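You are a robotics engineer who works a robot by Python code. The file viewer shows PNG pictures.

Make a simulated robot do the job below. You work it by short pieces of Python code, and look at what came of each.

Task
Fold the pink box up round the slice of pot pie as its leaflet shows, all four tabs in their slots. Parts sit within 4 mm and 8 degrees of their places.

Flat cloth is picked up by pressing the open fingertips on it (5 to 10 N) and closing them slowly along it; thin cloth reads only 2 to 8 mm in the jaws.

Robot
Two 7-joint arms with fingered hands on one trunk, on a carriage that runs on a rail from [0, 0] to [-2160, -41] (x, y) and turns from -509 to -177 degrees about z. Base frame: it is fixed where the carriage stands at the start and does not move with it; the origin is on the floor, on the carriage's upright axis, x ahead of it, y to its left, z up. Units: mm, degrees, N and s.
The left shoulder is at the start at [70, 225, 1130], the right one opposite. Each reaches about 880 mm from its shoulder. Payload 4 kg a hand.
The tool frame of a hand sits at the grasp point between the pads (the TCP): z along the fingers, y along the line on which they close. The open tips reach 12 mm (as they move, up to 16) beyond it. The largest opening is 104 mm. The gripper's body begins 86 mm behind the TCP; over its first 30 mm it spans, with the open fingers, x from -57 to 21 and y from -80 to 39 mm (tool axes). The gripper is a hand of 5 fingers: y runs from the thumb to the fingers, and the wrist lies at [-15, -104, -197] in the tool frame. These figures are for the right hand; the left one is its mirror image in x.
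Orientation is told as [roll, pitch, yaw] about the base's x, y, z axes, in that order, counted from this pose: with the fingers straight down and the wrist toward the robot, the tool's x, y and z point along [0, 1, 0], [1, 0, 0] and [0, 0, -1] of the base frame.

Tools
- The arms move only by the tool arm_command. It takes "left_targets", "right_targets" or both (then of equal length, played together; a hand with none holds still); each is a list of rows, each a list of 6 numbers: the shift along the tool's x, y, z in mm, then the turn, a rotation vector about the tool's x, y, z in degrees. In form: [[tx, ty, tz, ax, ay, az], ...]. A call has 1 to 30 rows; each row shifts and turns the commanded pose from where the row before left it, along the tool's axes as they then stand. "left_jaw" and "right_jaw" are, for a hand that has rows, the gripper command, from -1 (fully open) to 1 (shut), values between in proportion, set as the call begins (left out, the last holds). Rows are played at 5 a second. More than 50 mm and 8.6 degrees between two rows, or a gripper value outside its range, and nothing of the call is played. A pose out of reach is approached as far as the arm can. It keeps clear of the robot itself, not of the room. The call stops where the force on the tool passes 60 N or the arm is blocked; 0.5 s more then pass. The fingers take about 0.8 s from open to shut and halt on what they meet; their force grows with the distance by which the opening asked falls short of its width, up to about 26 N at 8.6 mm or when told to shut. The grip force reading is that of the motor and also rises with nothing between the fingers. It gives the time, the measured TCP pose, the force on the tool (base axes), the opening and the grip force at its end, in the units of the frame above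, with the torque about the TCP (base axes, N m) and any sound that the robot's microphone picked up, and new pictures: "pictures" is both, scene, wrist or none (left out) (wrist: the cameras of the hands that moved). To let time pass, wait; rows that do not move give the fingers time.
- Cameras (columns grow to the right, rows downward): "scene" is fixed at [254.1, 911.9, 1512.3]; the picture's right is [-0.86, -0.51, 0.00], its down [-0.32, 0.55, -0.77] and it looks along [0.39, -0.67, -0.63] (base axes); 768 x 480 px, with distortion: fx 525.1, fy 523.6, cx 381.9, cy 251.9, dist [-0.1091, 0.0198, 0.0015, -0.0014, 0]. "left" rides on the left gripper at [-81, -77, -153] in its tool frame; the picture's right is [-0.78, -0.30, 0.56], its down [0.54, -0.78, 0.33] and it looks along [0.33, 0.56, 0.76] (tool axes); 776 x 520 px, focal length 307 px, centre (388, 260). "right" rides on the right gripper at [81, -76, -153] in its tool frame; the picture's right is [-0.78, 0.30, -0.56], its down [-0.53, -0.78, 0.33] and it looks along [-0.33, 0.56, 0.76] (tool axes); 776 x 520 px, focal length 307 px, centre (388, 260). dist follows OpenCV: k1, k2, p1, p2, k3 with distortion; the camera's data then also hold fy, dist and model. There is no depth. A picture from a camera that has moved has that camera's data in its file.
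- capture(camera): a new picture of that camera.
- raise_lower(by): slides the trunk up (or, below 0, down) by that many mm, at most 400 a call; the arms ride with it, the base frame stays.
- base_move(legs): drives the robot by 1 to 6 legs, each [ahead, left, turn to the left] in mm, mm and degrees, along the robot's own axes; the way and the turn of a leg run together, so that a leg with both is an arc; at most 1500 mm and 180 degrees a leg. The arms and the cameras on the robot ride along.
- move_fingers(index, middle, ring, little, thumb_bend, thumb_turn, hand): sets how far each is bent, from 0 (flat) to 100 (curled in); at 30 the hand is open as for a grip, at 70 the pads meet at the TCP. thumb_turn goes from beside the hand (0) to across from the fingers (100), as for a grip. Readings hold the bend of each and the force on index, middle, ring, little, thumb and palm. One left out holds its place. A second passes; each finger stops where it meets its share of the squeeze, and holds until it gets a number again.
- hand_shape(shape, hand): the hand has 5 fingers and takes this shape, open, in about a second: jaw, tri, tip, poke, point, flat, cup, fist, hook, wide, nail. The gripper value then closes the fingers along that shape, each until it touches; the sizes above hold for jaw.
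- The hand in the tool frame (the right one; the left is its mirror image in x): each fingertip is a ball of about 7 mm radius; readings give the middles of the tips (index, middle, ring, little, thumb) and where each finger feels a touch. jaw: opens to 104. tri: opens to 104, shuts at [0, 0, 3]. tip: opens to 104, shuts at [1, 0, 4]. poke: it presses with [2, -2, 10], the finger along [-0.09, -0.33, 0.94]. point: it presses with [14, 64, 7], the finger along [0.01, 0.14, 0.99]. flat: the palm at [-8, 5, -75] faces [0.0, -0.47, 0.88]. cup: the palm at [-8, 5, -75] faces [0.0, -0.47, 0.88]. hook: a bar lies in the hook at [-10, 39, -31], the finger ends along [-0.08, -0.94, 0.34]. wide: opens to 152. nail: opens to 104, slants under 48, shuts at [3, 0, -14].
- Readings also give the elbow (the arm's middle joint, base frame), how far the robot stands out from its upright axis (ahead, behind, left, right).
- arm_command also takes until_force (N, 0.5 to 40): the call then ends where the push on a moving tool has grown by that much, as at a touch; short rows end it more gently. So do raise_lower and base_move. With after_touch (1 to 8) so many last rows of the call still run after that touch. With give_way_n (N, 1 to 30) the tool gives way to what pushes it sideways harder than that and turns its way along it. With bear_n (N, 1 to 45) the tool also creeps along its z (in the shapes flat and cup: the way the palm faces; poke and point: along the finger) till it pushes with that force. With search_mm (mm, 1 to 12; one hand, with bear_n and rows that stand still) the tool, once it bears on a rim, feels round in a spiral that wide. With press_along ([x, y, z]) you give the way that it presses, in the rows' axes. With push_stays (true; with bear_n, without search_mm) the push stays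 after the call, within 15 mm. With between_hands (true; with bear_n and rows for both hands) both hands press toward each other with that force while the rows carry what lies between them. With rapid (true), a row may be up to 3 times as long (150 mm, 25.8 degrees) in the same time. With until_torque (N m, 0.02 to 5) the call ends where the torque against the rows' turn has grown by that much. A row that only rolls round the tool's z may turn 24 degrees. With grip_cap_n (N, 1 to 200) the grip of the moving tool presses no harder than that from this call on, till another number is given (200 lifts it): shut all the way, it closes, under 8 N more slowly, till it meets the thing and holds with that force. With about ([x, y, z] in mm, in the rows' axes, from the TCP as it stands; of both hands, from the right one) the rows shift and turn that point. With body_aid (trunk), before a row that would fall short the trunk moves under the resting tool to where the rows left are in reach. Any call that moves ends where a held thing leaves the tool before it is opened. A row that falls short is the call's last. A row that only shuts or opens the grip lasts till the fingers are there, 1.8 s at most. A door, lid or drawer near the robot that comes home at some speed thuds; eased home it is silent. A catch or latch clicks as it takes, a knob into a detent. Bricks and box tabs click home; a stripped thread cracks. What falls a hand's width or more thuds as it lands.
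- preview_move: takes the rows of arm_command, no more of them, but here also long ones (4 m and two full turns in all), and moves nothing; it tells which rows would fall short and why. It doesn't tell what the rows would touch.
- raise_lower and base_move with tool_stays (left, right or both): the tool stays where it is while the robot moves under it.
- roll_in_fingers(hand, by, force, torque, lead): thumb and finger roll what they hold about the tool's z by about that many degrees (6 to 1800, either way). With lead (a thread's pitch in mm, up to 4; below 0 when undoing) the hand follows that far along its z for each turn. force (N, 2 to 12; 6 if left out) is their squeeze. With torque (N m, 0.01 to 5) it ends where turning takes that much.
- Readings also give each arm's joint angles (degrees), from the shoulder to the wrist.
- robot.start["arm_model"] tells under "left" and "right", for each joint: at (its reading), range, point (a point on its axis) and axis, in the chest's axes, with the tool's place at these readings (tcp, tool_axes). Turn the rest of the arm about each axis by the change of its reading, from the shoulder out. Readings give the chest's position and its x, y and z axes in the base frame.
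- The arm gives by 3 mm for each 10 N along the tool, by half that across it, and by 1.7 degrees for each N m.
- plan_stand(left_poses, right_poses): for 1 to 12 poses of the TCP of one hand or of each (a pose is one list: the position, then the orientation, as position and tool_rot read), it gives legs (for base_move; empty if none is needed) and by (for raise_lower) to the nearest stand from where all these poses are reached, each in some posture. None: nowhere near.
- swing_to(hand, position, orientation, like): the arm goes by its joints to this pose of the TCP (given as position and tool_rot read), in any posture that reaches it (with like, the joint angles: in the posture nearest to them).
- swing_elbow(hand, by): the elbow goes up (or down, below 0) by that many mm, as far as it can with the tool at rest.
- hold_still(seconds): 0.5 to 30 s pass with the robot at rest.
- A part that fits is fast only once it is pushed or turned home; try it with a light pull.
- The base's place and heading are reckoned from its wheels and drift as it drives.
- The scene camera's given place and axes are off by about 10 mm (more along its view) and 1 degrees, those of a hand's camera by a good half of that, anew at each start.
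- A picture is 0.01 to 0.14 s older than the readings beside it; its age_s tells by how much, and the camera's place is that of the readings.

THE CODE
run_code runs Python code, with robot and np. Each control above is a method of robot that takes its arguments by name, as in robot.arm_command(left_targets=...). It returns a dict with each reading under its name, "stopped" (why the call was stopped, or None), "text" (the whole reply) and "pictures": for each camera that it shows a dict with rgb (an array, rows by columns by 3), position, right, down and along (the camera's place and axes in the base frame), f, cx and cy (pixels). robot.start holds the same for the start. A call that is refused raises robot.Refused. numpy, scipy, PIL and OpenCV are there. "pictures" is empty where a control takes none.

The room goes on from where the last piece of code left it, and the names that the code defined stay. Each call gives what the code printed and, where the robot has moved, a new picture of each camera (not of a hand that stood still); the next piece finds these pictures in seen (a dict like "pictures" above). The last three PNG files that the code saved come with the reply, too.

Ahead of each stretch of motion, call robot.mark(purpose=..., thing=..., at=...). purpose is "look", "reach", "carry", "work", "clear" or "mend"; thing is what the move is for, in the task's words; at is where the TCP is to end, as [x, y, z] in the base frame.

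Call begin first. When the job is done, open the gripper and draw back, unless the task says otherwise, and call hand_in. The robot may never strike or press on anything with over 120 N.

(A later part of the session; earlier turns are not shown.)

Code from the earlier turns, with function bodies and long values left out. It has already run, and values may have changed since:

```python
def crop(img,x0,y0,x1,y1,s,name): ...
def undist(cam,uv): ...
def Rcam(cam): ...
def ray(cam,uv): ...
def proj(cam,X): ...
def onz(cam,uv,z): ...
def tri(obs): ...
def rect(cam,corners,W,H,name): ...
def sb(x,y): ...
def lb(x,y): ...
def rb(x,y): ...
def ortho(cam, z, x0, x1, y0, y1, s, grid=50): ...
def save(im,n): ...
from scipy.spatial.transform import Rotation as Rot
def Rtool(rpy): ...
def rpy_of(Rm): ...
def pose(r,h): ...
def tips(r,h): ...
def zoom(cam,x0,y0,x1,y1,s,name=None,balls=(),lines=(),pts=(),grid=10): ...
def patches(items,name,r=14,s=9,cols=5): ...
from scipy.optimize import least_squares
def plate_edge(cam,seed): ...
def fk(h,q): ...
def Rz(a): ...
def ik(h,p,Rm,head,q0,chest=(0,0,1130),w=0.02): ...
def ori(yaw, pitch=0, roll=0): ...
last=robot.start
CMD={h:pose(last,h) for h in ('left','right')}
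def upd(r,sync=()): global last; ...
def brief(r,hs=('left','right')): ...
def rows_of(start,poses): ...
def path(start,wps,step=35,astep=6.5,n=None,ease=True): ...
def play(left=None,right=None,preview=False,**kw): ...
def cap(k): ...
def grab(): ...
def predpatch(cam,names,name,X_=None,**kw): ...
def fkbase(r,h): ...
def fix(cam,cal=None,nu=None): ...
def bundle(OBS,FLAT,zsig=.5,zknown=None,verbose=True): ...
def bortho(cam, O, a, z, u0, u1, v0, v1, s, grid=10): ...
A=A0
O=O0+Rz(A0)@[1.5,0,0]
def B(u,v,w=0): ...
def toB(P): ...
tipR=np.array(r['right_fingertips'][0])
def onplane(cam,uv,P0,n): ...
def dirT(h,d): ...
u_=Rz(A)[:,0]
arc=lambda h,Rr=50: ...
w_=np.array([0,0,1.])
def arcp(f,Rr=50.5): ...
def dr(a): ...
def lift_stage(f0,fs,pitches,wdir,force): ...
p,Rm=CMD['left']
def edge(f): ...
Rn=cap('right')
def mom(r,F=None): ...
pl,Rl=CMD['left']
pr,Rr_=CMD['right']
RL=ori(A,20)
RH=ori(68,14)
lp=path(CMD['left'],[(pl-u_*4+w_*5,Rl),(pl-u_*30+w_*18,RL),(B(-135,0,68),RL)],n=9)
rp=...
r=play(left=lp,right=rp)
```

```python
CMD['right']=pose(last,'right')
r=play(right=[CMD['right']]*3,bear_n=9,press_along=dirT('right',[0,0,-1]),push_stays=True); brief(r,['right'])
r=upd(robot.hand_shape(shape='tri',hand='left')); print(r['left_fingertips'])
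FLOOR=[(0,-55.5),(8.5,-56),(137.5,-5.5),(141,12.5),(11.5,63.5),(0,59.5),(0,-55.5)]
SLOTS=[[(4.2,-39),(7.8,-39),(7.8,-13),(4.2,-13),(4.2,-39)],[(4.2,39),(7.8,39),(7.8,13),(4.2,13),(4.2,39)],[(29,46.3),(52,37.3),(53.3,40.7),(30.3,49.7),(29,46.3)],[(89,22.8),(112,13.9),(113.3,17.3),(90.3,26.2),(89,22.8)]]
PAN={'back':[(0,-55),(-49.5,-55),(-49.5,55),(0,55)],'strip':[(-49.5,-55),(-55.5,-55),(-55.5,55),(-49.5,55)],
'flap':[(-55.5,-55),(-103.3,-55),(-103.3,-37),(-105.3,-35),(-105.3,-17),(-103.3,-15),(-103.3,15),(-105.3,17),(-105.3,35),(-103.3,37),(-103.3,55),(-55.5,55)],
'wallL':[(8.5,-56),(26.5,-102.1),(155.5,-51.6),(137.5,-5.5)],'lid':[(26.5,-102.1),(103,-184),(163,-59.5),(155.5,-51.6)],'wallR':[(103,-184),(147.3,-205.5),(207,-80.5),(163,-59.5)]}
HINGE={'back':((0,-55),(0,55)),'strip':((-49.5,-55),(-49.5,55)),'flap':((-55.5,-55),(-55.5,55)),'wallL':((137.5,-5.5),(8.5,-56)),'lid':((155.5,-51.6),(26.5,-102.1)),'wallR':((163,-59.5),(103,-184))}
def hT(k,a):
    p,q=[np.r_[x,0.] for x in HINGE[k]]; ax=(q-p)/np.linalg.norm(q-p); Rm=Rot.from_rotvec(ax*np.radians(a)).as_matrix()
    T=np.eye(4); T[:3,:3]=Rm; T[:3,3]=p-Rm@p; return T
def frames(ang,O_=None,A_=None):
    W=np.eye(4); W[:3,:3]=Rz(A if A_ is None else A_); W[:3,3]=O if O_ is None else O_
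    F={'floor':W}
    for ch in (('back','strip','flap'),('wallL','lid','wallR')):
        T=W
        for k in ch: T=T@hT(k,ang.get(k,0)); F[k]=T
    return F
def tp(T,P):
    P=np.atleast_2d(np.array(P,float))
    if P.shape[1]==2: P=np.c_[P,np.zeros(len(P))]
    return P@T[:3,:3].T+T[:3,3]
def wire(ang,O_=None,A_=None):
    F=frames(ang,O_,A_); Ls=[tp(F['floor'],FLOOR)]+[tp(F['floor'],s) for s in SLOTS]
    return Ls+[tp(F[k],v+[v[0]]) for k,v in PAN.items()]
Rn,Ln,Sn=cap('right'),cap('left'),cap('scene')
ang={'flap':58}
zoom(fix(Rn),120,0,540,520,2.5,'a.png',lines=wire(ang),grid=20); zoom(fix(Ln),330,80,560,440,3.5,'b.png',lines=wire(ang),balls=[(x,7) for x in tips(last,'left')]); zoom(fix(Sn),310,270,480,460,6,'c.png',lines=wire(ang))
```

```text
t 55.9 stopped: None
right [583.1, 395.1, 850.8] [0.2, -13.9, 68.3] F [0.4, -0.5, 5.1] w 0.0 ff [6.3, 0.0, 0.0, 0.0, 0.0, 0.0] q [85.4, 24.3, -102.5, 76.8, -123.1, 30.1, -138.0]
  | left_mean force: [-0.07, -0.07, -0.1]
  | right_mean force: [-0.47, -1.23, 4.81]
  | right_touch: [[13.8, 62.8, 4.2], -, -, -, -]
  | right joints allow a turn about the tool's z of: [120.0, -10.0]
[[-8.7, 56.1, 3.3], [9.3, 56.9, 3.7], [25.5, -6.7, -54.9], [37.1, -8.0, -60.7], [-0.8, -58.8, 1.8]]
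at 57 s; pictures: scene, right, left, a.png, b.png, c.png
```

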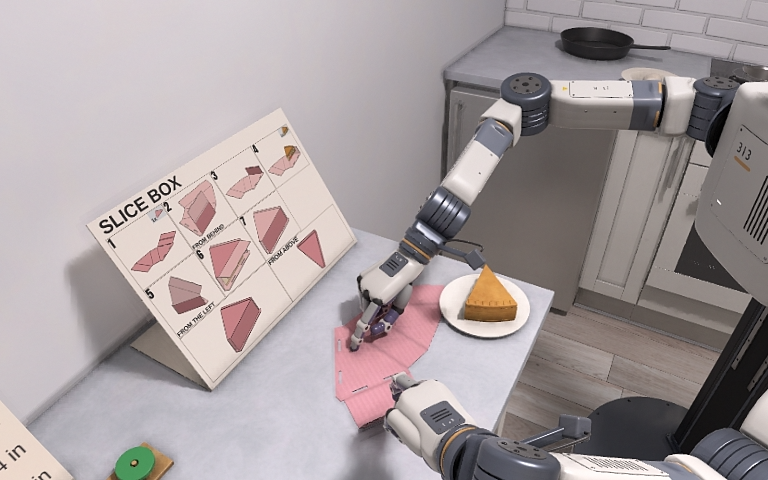

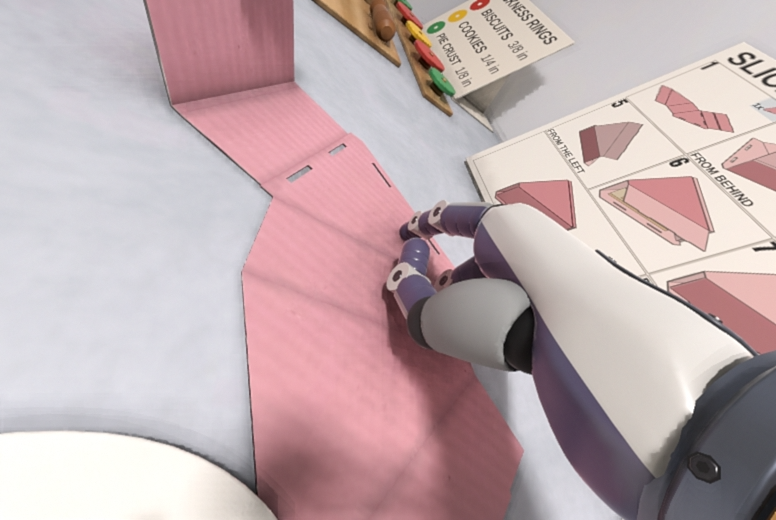

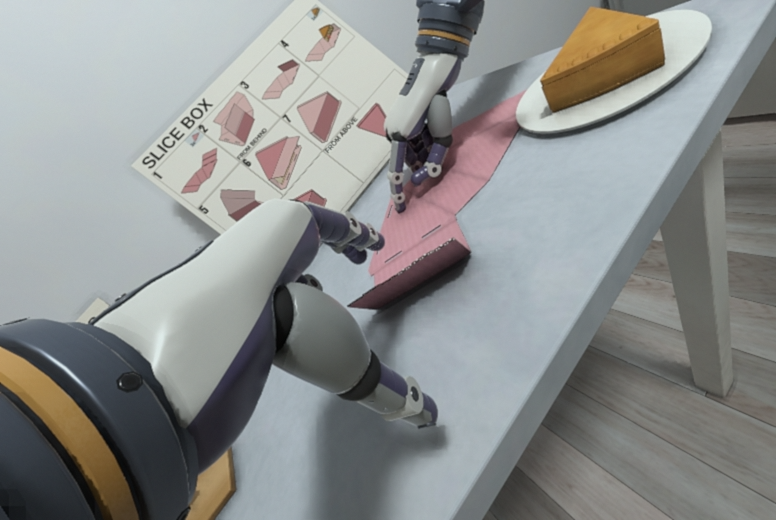

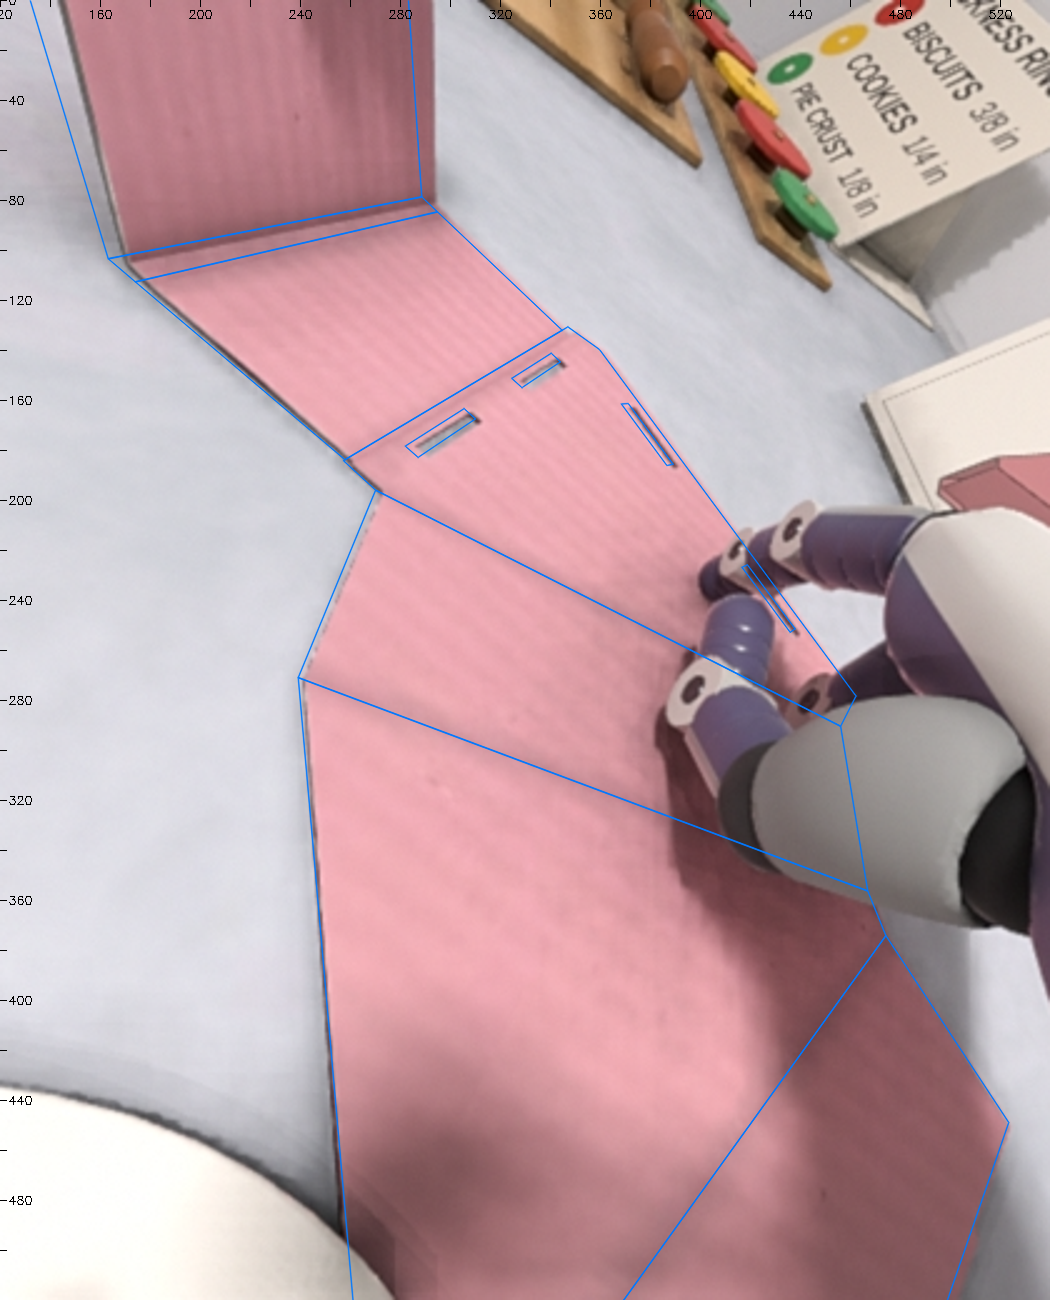

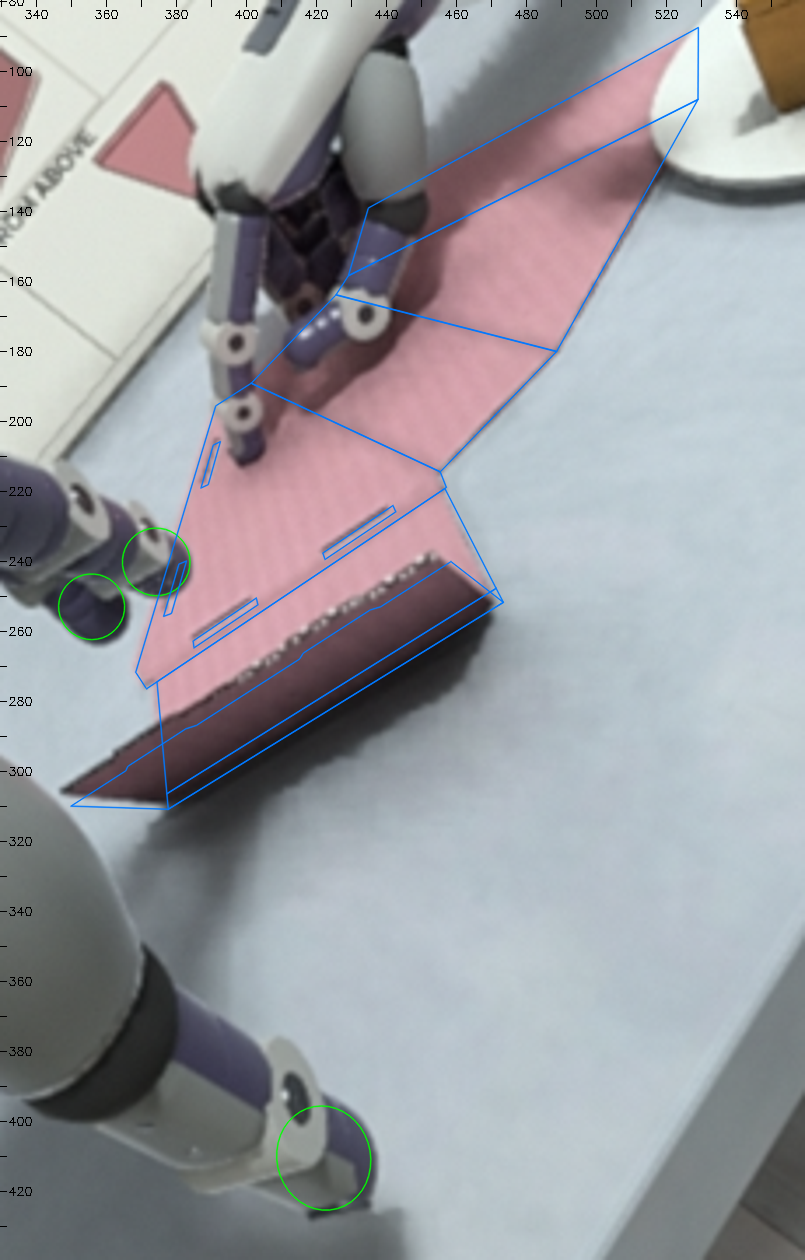

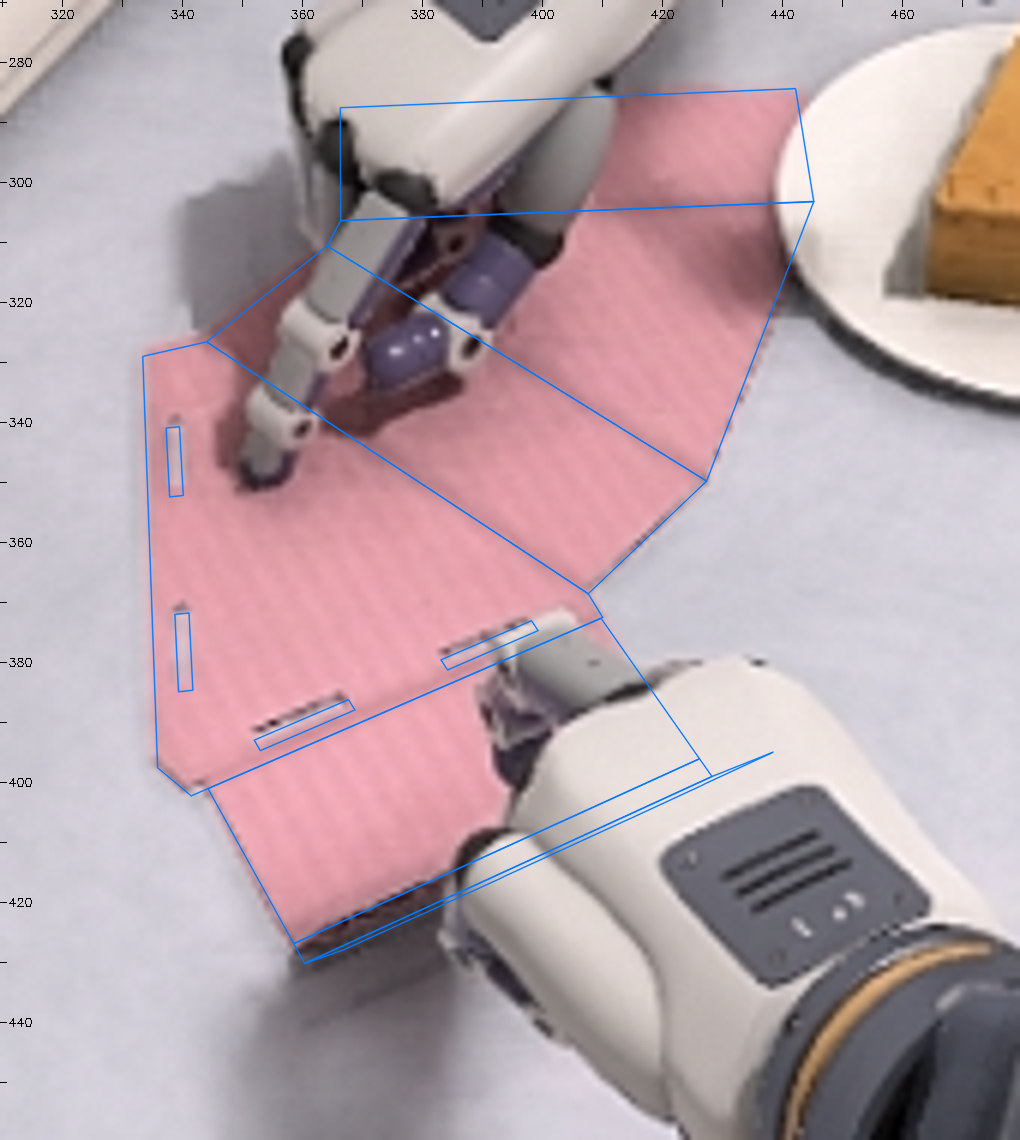

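```python
O=O+u_*1.0
def rollP(th,h1,Th,d,off=8.0):
    D=lambda a: np.array([-np.cos(np.radians(a)),np.sin(np.radians(a))])
    return np.array([0,-1.])+49.5*D(th)+5*D(th+h1)+d*D(Th)+off*D(Th-90)
FT=np.array([0.3,24,4.0])
def lpose(uw,pitch,v=0):
    Rm=ori(A,pitch); return (B(uw[0],v,uw[1])-Rm@FT,Rm)
keys=[(np.array([-90,30.]),16),(rollP(13,10,90,40,9.5),15),(rollP(29,12,110,39,9.5),14),(rollP(45,15,130,37,9),13),(rollP(60,15,148,35,8.5),12),(rollP(75,18,167,32.5),10),(rollP(86,25,183,30.5),9),(rollP(92,30,197,29),8)]
for k in keys: print(k[0].round(1))
CMD['left']=pose(last,'left')
lp=path(CMD['left'],[lpose([-104,52],18),lpose([-96,31],16)],n=6)
lp2=path(lp[-1],[lpose(*k) for k in keys],n=20)
_=play(left=lp+lp2,preview=True)
robot.mark(purpose='reach',thing='pink box: back wall',at=lp[-1][0].round().tolist())
r=play(left=lp,left_jaw=0.365); brief(r); print(r['left_fingertips']); print(toB(tips(r,'left')).round(1))
```

```text
[-90.  30.]
[-62.3  52.1]
[-42.7  66.2]
[-20.6  72.5]
[-0.9 72.5]
[17.3 66.9]
[29.2 59.4]
[34.4 51.9]
every row is in reach
left fingertips at the last pose, as now bent (base frame): [[574.0, 457.0, 918.0], [584.0, 472.0, 917.0], [533.0, 524.0, 967.0], [538.0, 535.0, 972.0], [483.0, 525.0, 903.0]]
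t 58.6 stopped: None
left [420.2, 566.8, 888.6] [0.0, -16.4, -32.4] F [-0.4, -0.1, -0.3] w 31.9 ff [0.0, 0.0, 0.0, 0.0, 0.0, 0.0] q [50.4, 22.1, -10.0, 63.8, 72.4, -88.3, -60.0]
right [584.2, 395.4, 850.3] [0.2, -14.0, 68.2] F [0.0, 0.4, 7.8] w 96.0 ff [7.8, 0.1, 0.1, 0.0, 0.1, 0.1] q [85.3, 24.3, -102.4, 76.7, -123.4, 29.9, -137.8]
  | right_touch: [[13.7, 61.7, 4.7], -, -, -, -]
  | left joints allow a turn about the tool's z of: [50.0, -210.0]
[[-7.6, 22.0, 3.8], [8.6, 21.9, 3.4], [24.6, -7.1, -56.5], [36.2, -8.0, -62.3], [-0.2, -20.8, 1.9]]
[[-100.4   -8.1   30.4]
 [-100.6    8.1   30.8]
 [-145.4   24.1   80. ]
 [-147.9   35.6   85.3]
 [-142.    -0.7   20.1]]
at 59 s; pictures: scene, left
```

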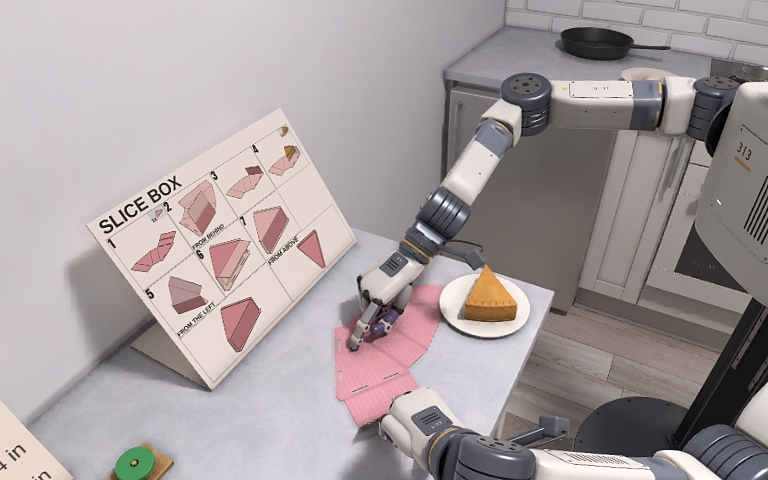

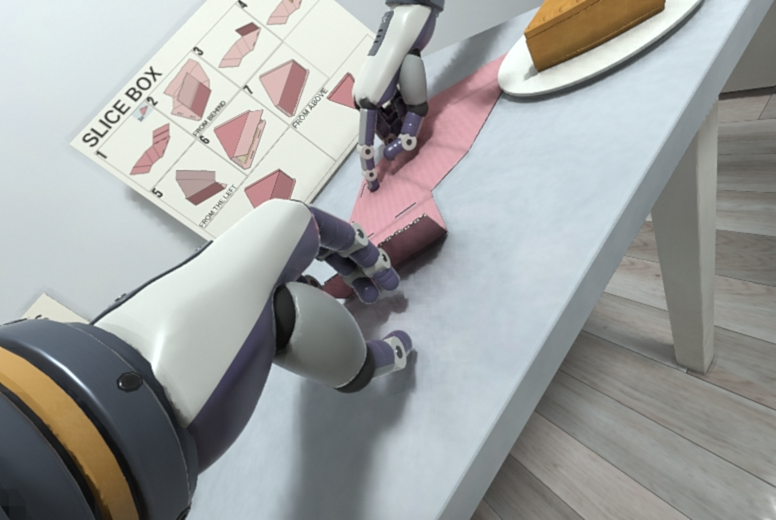

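```python
g=grab(); Ln=g['left']
zoom(fix(Ln),300,190,460,380,6,'a.png',balls=[(x,7) for x in tips(last,'left')[[0,1,4]]],lines=wire({'flap':60}))
pl,Rl=pose(last,'left')
for n,uv in (('PIP',[358,237.5]),('DIP',[385.5,257])):
    for x in (-14,-16,-18):
        Q=onplane(fix(Ln),[uv],pl+Rl@[x,0,0],Rl[:,0]); print(n,((Q-pl)@Rl).round(1),toB(Q).round(1))
```

```text
PIP [[-14.   42.  -26.2]] [[-89.7 -14.5  64.9]]
PIP [[-16.   38.5 -30.1]] [[-94.1 -16.5  67.6]]
PIP [[-18.   35.  -33.9]] [[-98.6 -18.5  70.2]]
DIP [[-14.   39.3   3.1]] [[-84.  -14.5  35.9]]
DIP [[-16.   35.9  -1.6]] [[-88.6 -16.5  39.5]]
DIP [[-18.   32.4  -6.3]] [[-93.2 -18.5  43. ]]
at 59 s; pictures: a.png
```

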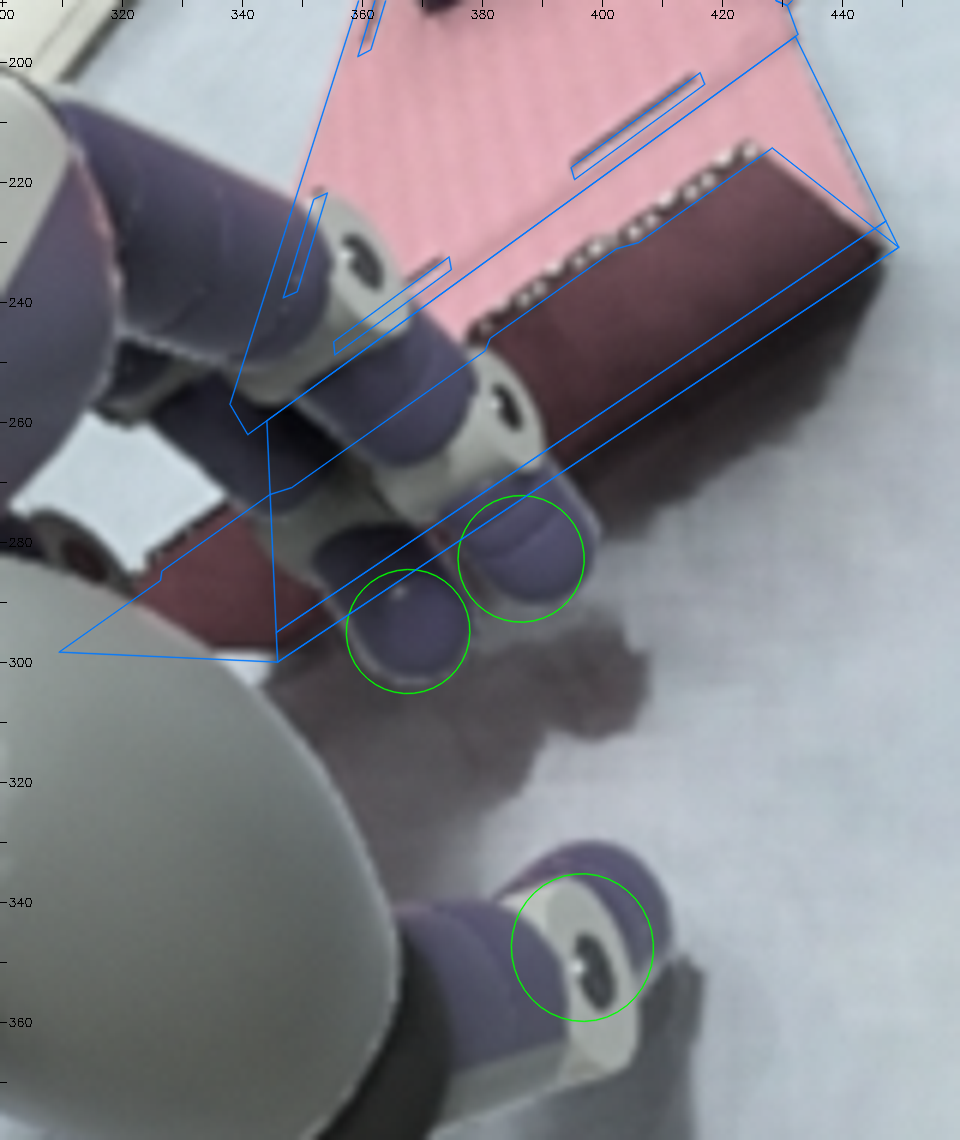

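```python
FT=np.array([0.5,22,3.6])
keys=[(np.array([-92.7,32.6]),16),(np.array([-69.5,51.5]),15),(np.array([-47.3,63.3]),14),(rollP(45,15,130,32,9),13),(rollP(60,15,148,30,8.5),12),(rollP(75,18,167,28),10),(rollP(86,25,183,27),9)]
CMD['left']=pose(last,'left')
lp=path(CMD['left'],[lpose(*k) for k in keys],n=17)
robot.mark(purpose='work',thing='pink box: raise the back wall',at=lp[-1][0].round().tolist())
r=play(left=lp); brief(r); print(r['left_fingertips']); print(toB(tips(r,'left')).round(1))
Rn,Ln,Sn=cap('right'),cap('left'),cap('scene')
ang={'back':86,'strip':25,'flap':72}
zoom(fix(Rn),180,0,480,300,3.5,'a.png',lines=wire(ang),grid=20); zoom(fix(Ln),330,200,580,440,4,'b.png',lines=wire(ang))
```

```text
t 62.5 stopped: None
left [526.4, 496.7, 919.8] [0.0, -8.8, -32.7] F [0.6, -0.4, 0.1] w 34.2 ff [0.1, 0.0, 0.0, 0.0, 0.0, 0.0] q [64.5, 9.2, -20.6, 50.0, 62.0, -83.9, -53.0]
right [583.8, 396.0, 850.8] [0.2, -14.2, 68.3] F [-0.4, -0.2, 9.2] w 96.0 ff [9.0, 0.0, 0.0, 0.0, 0.1, 0.1] q [85.2, 24.3, -102.3, 76.6, -123.5, 29.7, -137.8]
  | right_touch: [[14.0, 61.3, 3.9], -, -, -, -]
  | left joints allow a turn about the tool's z of: [20.0, -160.0]
[[-9.1, 24.0, 3.7], [9.0, 23.5, 3.1], [24.6, -7.1, -56.5], [36.2, -8.0, -62.3], [-1.0, -23.7, 3.4]]
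[[ 28.9 -11.9  59. ]
 [ 28.4   6.2  59.6]
 [-10.9  22.  113.8]
 [-12.6  33.6 119.4]
 [-18.3  -3.6  52. ]]
at 62 s; pictures: scene, left, a.png, b.png
```

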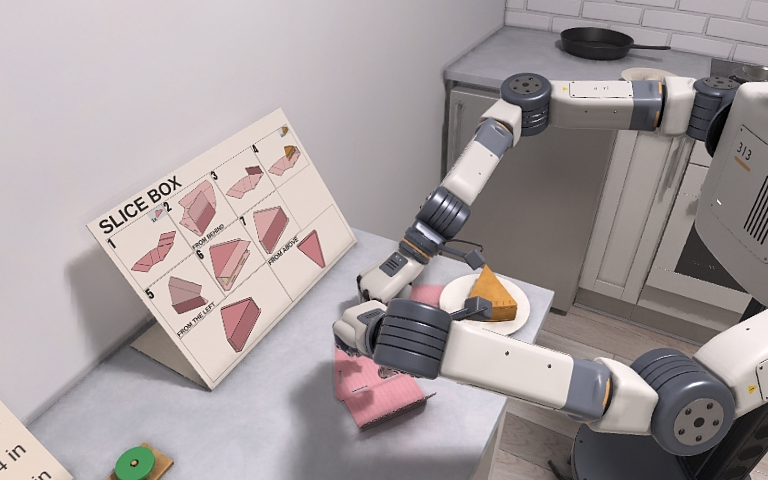

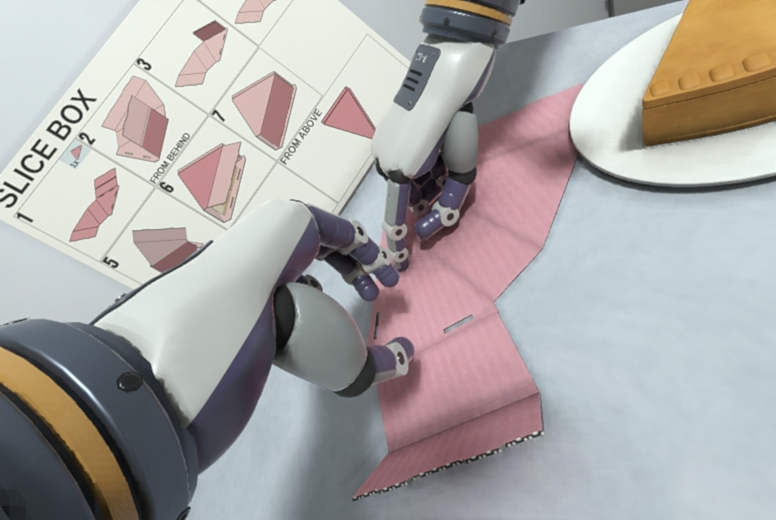

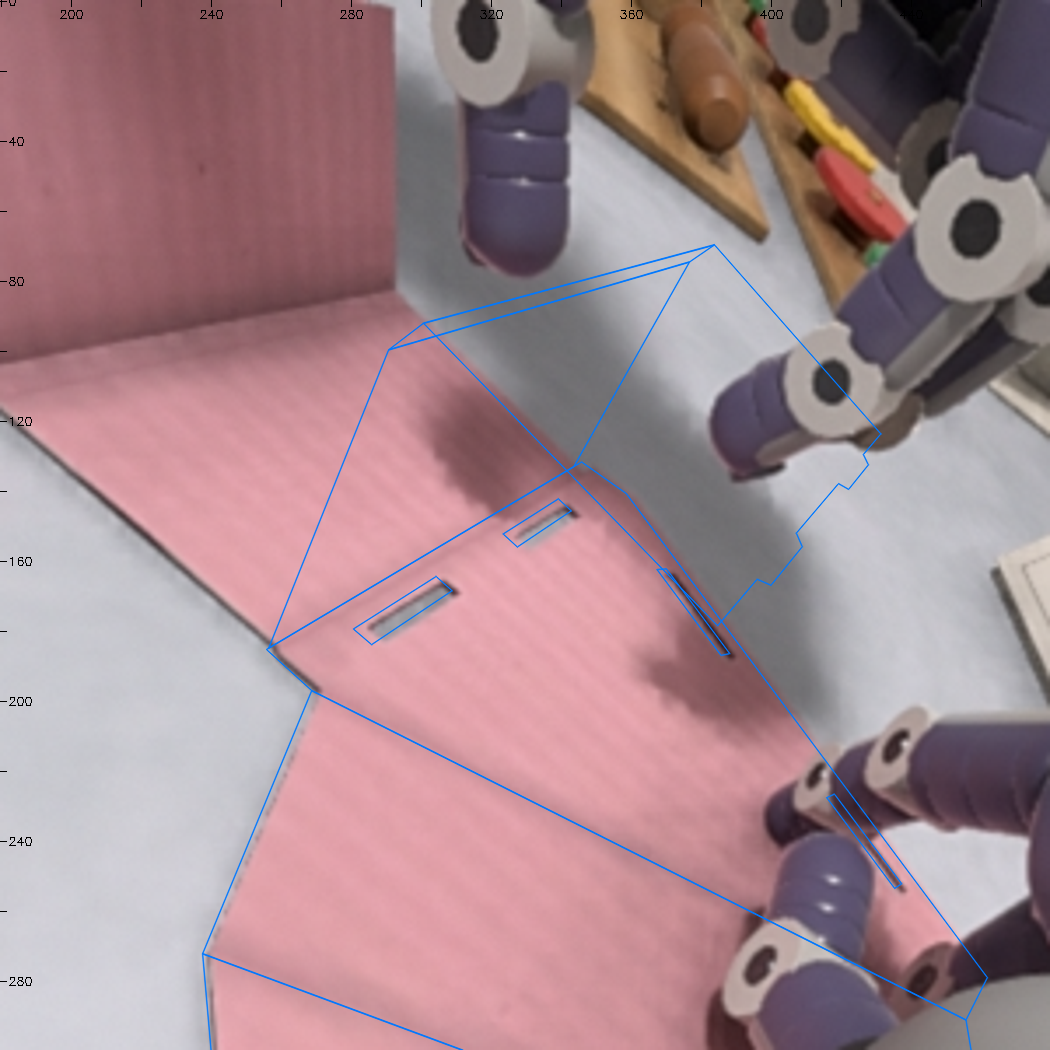

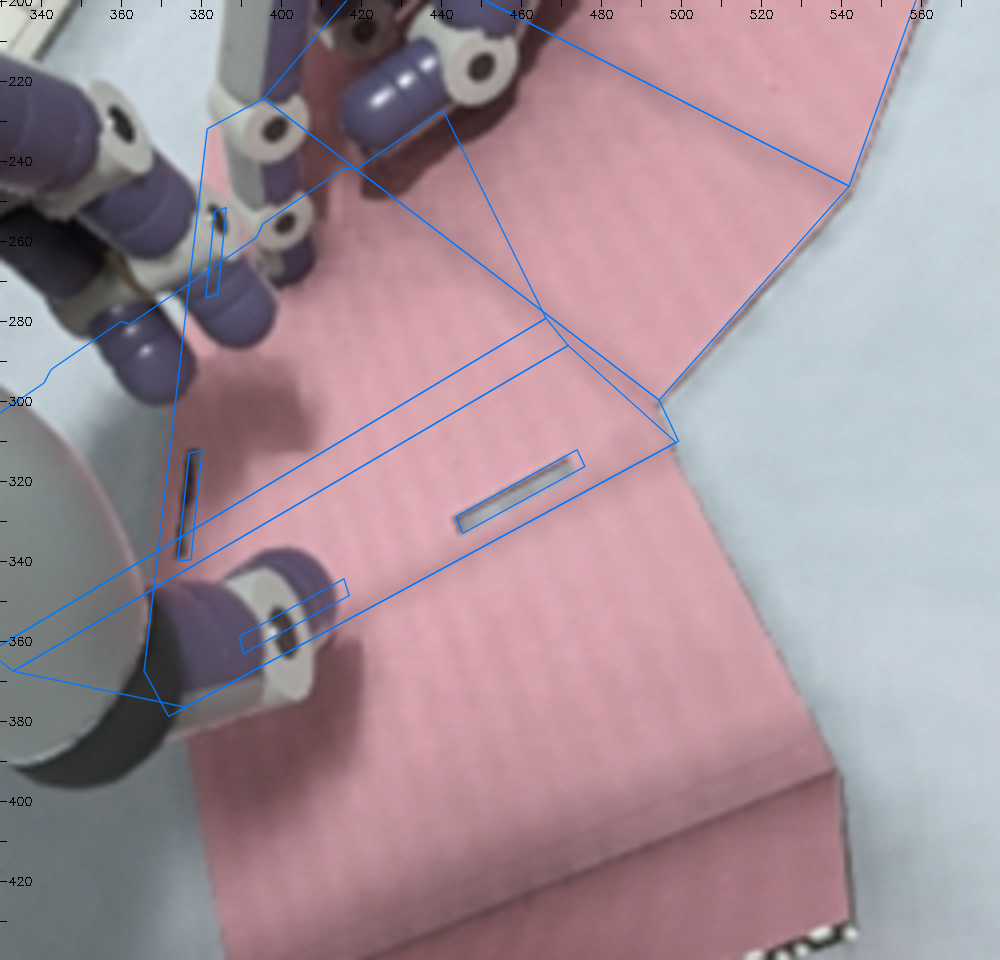

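```python
HINGE['flap']=((-54.5,-55),(-54.5,55)); PAN['strip']=[(-49.5,-55),(-54.5,-55),(-54.5,55),(-49.5,55)]; PAN['flap'][0]=(-54.5,-55); PAN['flap'][-1]=(-54.5,55)
def hT(k,a):
    p,q=[np.r_[x,-1.] for x in HINGE[k]]; ax=(q-p)/np.linalg.norm(q-p); Rm=Rot.from_rotvec(ax*np.radians(a)).as_matrix()
    T=np.eye(4); T[:3,:3]=Rm; T[:3,3]=p-Rm@p; return T
def fitbox(obs,ang,free,move=True,sig=(3,3,2),verbose=True):
    # obs: (cam, pixel, panel, (u,v[,w]))
    def unpack(x):
        a=dict(ang); a.update(dict(zip(free,x[3:]))); return a,O+np.r_[x[:2],0],A+x[2]
    def f(x):
        a,O_,A_=unpack(x); F=frames(a,O_,A_)
        r=[proj(fix(c),tp(F[k],[q]))[0]-uv for c,uv,k,q in obs]
        return np.r_[np.ravel(r),x[:3]/np.array(sig)*(1 if move else 100),(x[3:]-[ang.get(k,0) for k in free])/30]
    so=least_squares(f,np.r_[0,0,0,[ang.get(k,0) for k in free]],loss='soft_l1')
    a,O_,A_=unpack(so.x)
    if verbose: print({k:round(float(v),1) for k,v in a.items()},O_.round(1),round(A_,2),'res',so.fun[:2*len(obs)].reshape(-1,2).round(1).tolist())
    return a,O_,A_
obs=[(Ln,[542.5,431.5],'flap',(-103.3,-55)),(Ln,[352.5,497.5],'flap',(-103.3,55)),(Ln,[539,391.5],'flap',(-54.5,-55)),(Ln,[388,452],'flap',(-54.5,55)),(Ln,[493.5,301],'floor',(8.5,-56)),(Ln,[542.5,247],'wallL',(26.5,-102.1)),
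(Rn,[271,197.5],'floor',(8.5,-56)),(Rn,[292.5,82.5],'flap',(-54.5,55)),(Rn,[292,1.5],'flap',(-103.3,55))]
ang,O,A=fitbox(obs,{'flap':60},['flap']); u_,v_=Rz(A)[:,0],Rz(A)[:,1]
```

```text
{'flap': 60.2} [525.  502.2 860.8] -33.66 res [[-0.0, -0.6], [-0.8, 0.2], [-0.6, -1.3], [0.1, -1.9], [-0.0, 0.0], [-0.2, 1.2], [-2.4, -2.4], [-0.3, 1.0], [-2.1, -0.2]]
at 62 s; pictures: none, as the robot has not moved
```

```python
D2=lambda a: np.array([-np.cos(np.radians(a)),np.sin(np.radians(a))])
def Qpt(th,Th,d=36,h1=5): return np.array([0,-1.])+49.5*D2(th)+5*D2(th+h1)+d*D2(Th)
PC=np.array([0,0,3.5])
def qpose(uw,pitch,v=8):
    Rm=ori(A,pitch); return (B(uw[0],v,uw[1])-Rm@PC,Rm)
CMD['left']=pose(last,'left')
Q0=Qpt(0,60,h1=0); print(Q0)
lp=path(CMD['left'],[qpose([-35,72],17),qpose([-78,64],22),qpose([-80,48],22),qpose(Q0,22)],n=12)
keys=[(Qpt(12,68),19),(Qpt(30,82),14),(Qpt(50,97),9),(Qpt(70,111),4),(Qpt(88,123),0),(Qpt(98,130),-2)]
lp2=path(lp[-1],[qpose(*k) for k in keys],n=15)
_=play(left=lp+lp2,preview=True)
robot.mark(purpose='mend',thing='pink box: pinch the back flap',at=lp[-1][0].round().tolist())
r=play(left=lp); brief(r,['left']); print(toB(tips(r,'left')).round(1))
r=play(left=[CMD['left']]*5,left_jaw=1,grip_cap_n=8); brief(r,['left']); print(r['left_fingertips'])
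```

```text
[-72.5         30.17691454]
every row is in reach
left fingertips at the last pose, as now bent (base frame): [[573.0, 471.0, 940.0], [582.0, 486.0, 940.0], [568.0, 515.0, 1001.0], [573.0, 525.0, 1007.0], [538.0, 505.0, 943.0]]
t 65.4 stopped: None
left [470.0, 548.5, 894.5] [-0.2, -22.1, -33.5] F [0.6, 0.2, -0.2] w 34.2 ff [0.0, 0.1, 0.1, 0.0, 0.0, 0.0] q [54.4, 16.7, -9.5, 54.9, 73.2, -84.5, -64.5]
  | right_touch: [[13.8, 62.5, 4.1], -, -, -, -]
  | left joints allow a turn about the tool's z of: [30.0, -190.0]
[[ -47.8   -1.    39.4]
 [ -48.5   17.1   39.7]
 [ -99.3   32.8   83.3]
 [-102.3   44.4   88.3]
 [ -92.1    7.    21.7]]
t 67.7 stopped: None
left [470.2, 548.2, 894.7] [-0.2, -22.2, -33.6] F [0.2, -0.8, -0.2] w 0.0 ff [2.1, 4.9, 0.0, 0.1, 6.3, 0.0] q [54.4, 16.7, -9.5, 54.9, 73.2, -84.4, -64.5]
  | left_mean force: [0.03, -0.27, -0.03]
  | left_touch: [[-8.6, -0.1, 3.6], [9.7, -0.5, 4.6], -, -, [-0.1, -2.6, 2.3]]
  | right_mean force: [-0.3, 0.84, 8.84]
  | right_touch: [[14.3, 62.5, 3.9], -, -, -, -]
  | left joints allow a turn about the tool's z of: [30.0, -190.0]
[[-8.8, 4.9, 3.1], [9.0, 4.3, 4.6], [24.8, -6.2, -63.1], [36.5, -6.1, -69.0], [0.0, -7.9, 3.6]]
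at 68 s; pictures: scene, right, left
```

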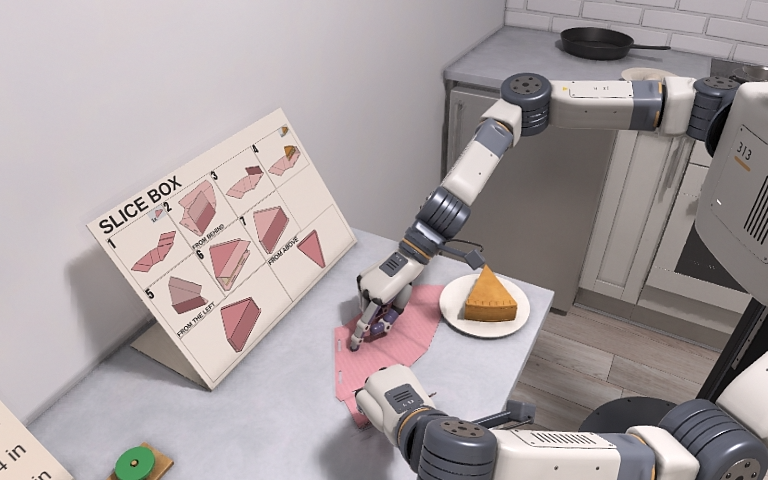

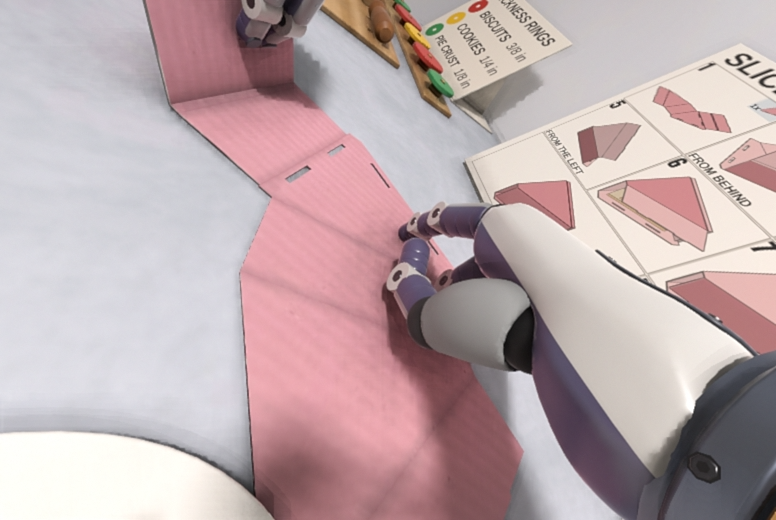

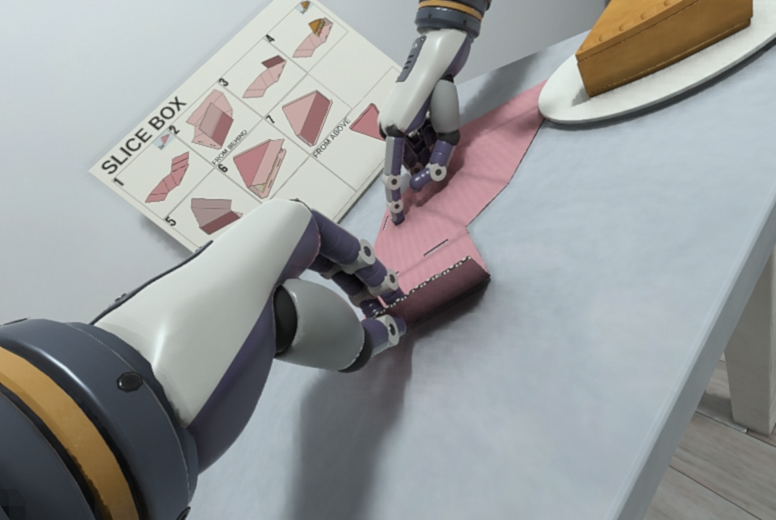

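```python
keys=[(Qpt(12,68),20),(Qpt(30,82),15),(Qpt(50,98),9),(Qpt(70,114),3),(Qpt(84,125),-2),(Qpt(96,135),-5)]
lp=path(CMD['left'],[qpose(*k) for k in keys],n=16)
_=play(left=lp,preview=True)
robot.mark(purpose='work',thing='pink box: raise the back wall',at=lp[-1][0].round().tolist())
r=play(left=lp); brief(r); print(r['left_fingertips']); print(toB(tips(r,'left')).round(1))
Rn,Ln,Sn=cap('right'),cap('left'),cap('scene')
ang={'back':96,'strip':0,'flap':39}
zoom(fix(Rn),180,0,520,300,3.5,'a.png',lines=wire(ang),grid=20); zoom(fix(Ln),330,200,580,440,4,'b.png',lines=wire(ang))
```

```text
every row is in reach
left fingertips at the last pose, as now bent (base frame): [[558.0, 481.0, 940.0], [567.0, 496.0, 939.0], [571.0, 513.0, 1006.0], [578.0, 522.0, 1012.0], [552.0, 496.0, 941.0]]
t 71.3 stopped: None
left [558.1, 491.2, 945.1] [0.0, 5.2, -33.8] F [0.7, 1.1, 2.2] w 0.0 ff [3.9, 6.0, 0.1, 0.0, 11.5, 0.0] q [84.8, -2.1, -27.7, 16.2, 55.2, -83.0, -59.3]
right [584.0, 395.9, 850.8] [0.2, -14.2, 68.2] F [1.4, 0.5, 9.2] w 0.0 ff [9.5, 0.0, 0.0, 0.1, 0.1, 0.0] q [85.2, 24.3, -102.3, 76.7, -123.7, 29.9, -137.6]
  | left_touch: [[-8.6, 5.0, -2.8], [8.2, 1.1, 2.5], -, -, [-0.7, -2.9, 6.0]]
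  | right_touch: [[13.6, 61.3, 3.7], -, -, -, -]
  | left joints allow a turn about the tool's z of: [0.0, -130.0]
[[-9.1, 7.3, 4.6], [8.3, 4.5, 5.6], [24.3, -4.1, -65.1], [37.2, -6.3, -70.1], [0.0, -7.9, 3.6]]
[[ 40.5   0.1  79.1]
 [ 37.7  17.5  78.3]
 [ 35.5  33.5 149.5]
 [ 33.8  46.4 154.7]
 [ 25.5   9.2  81.5]]
at 71 s; pictures: scene, left, a.png, b.png
```

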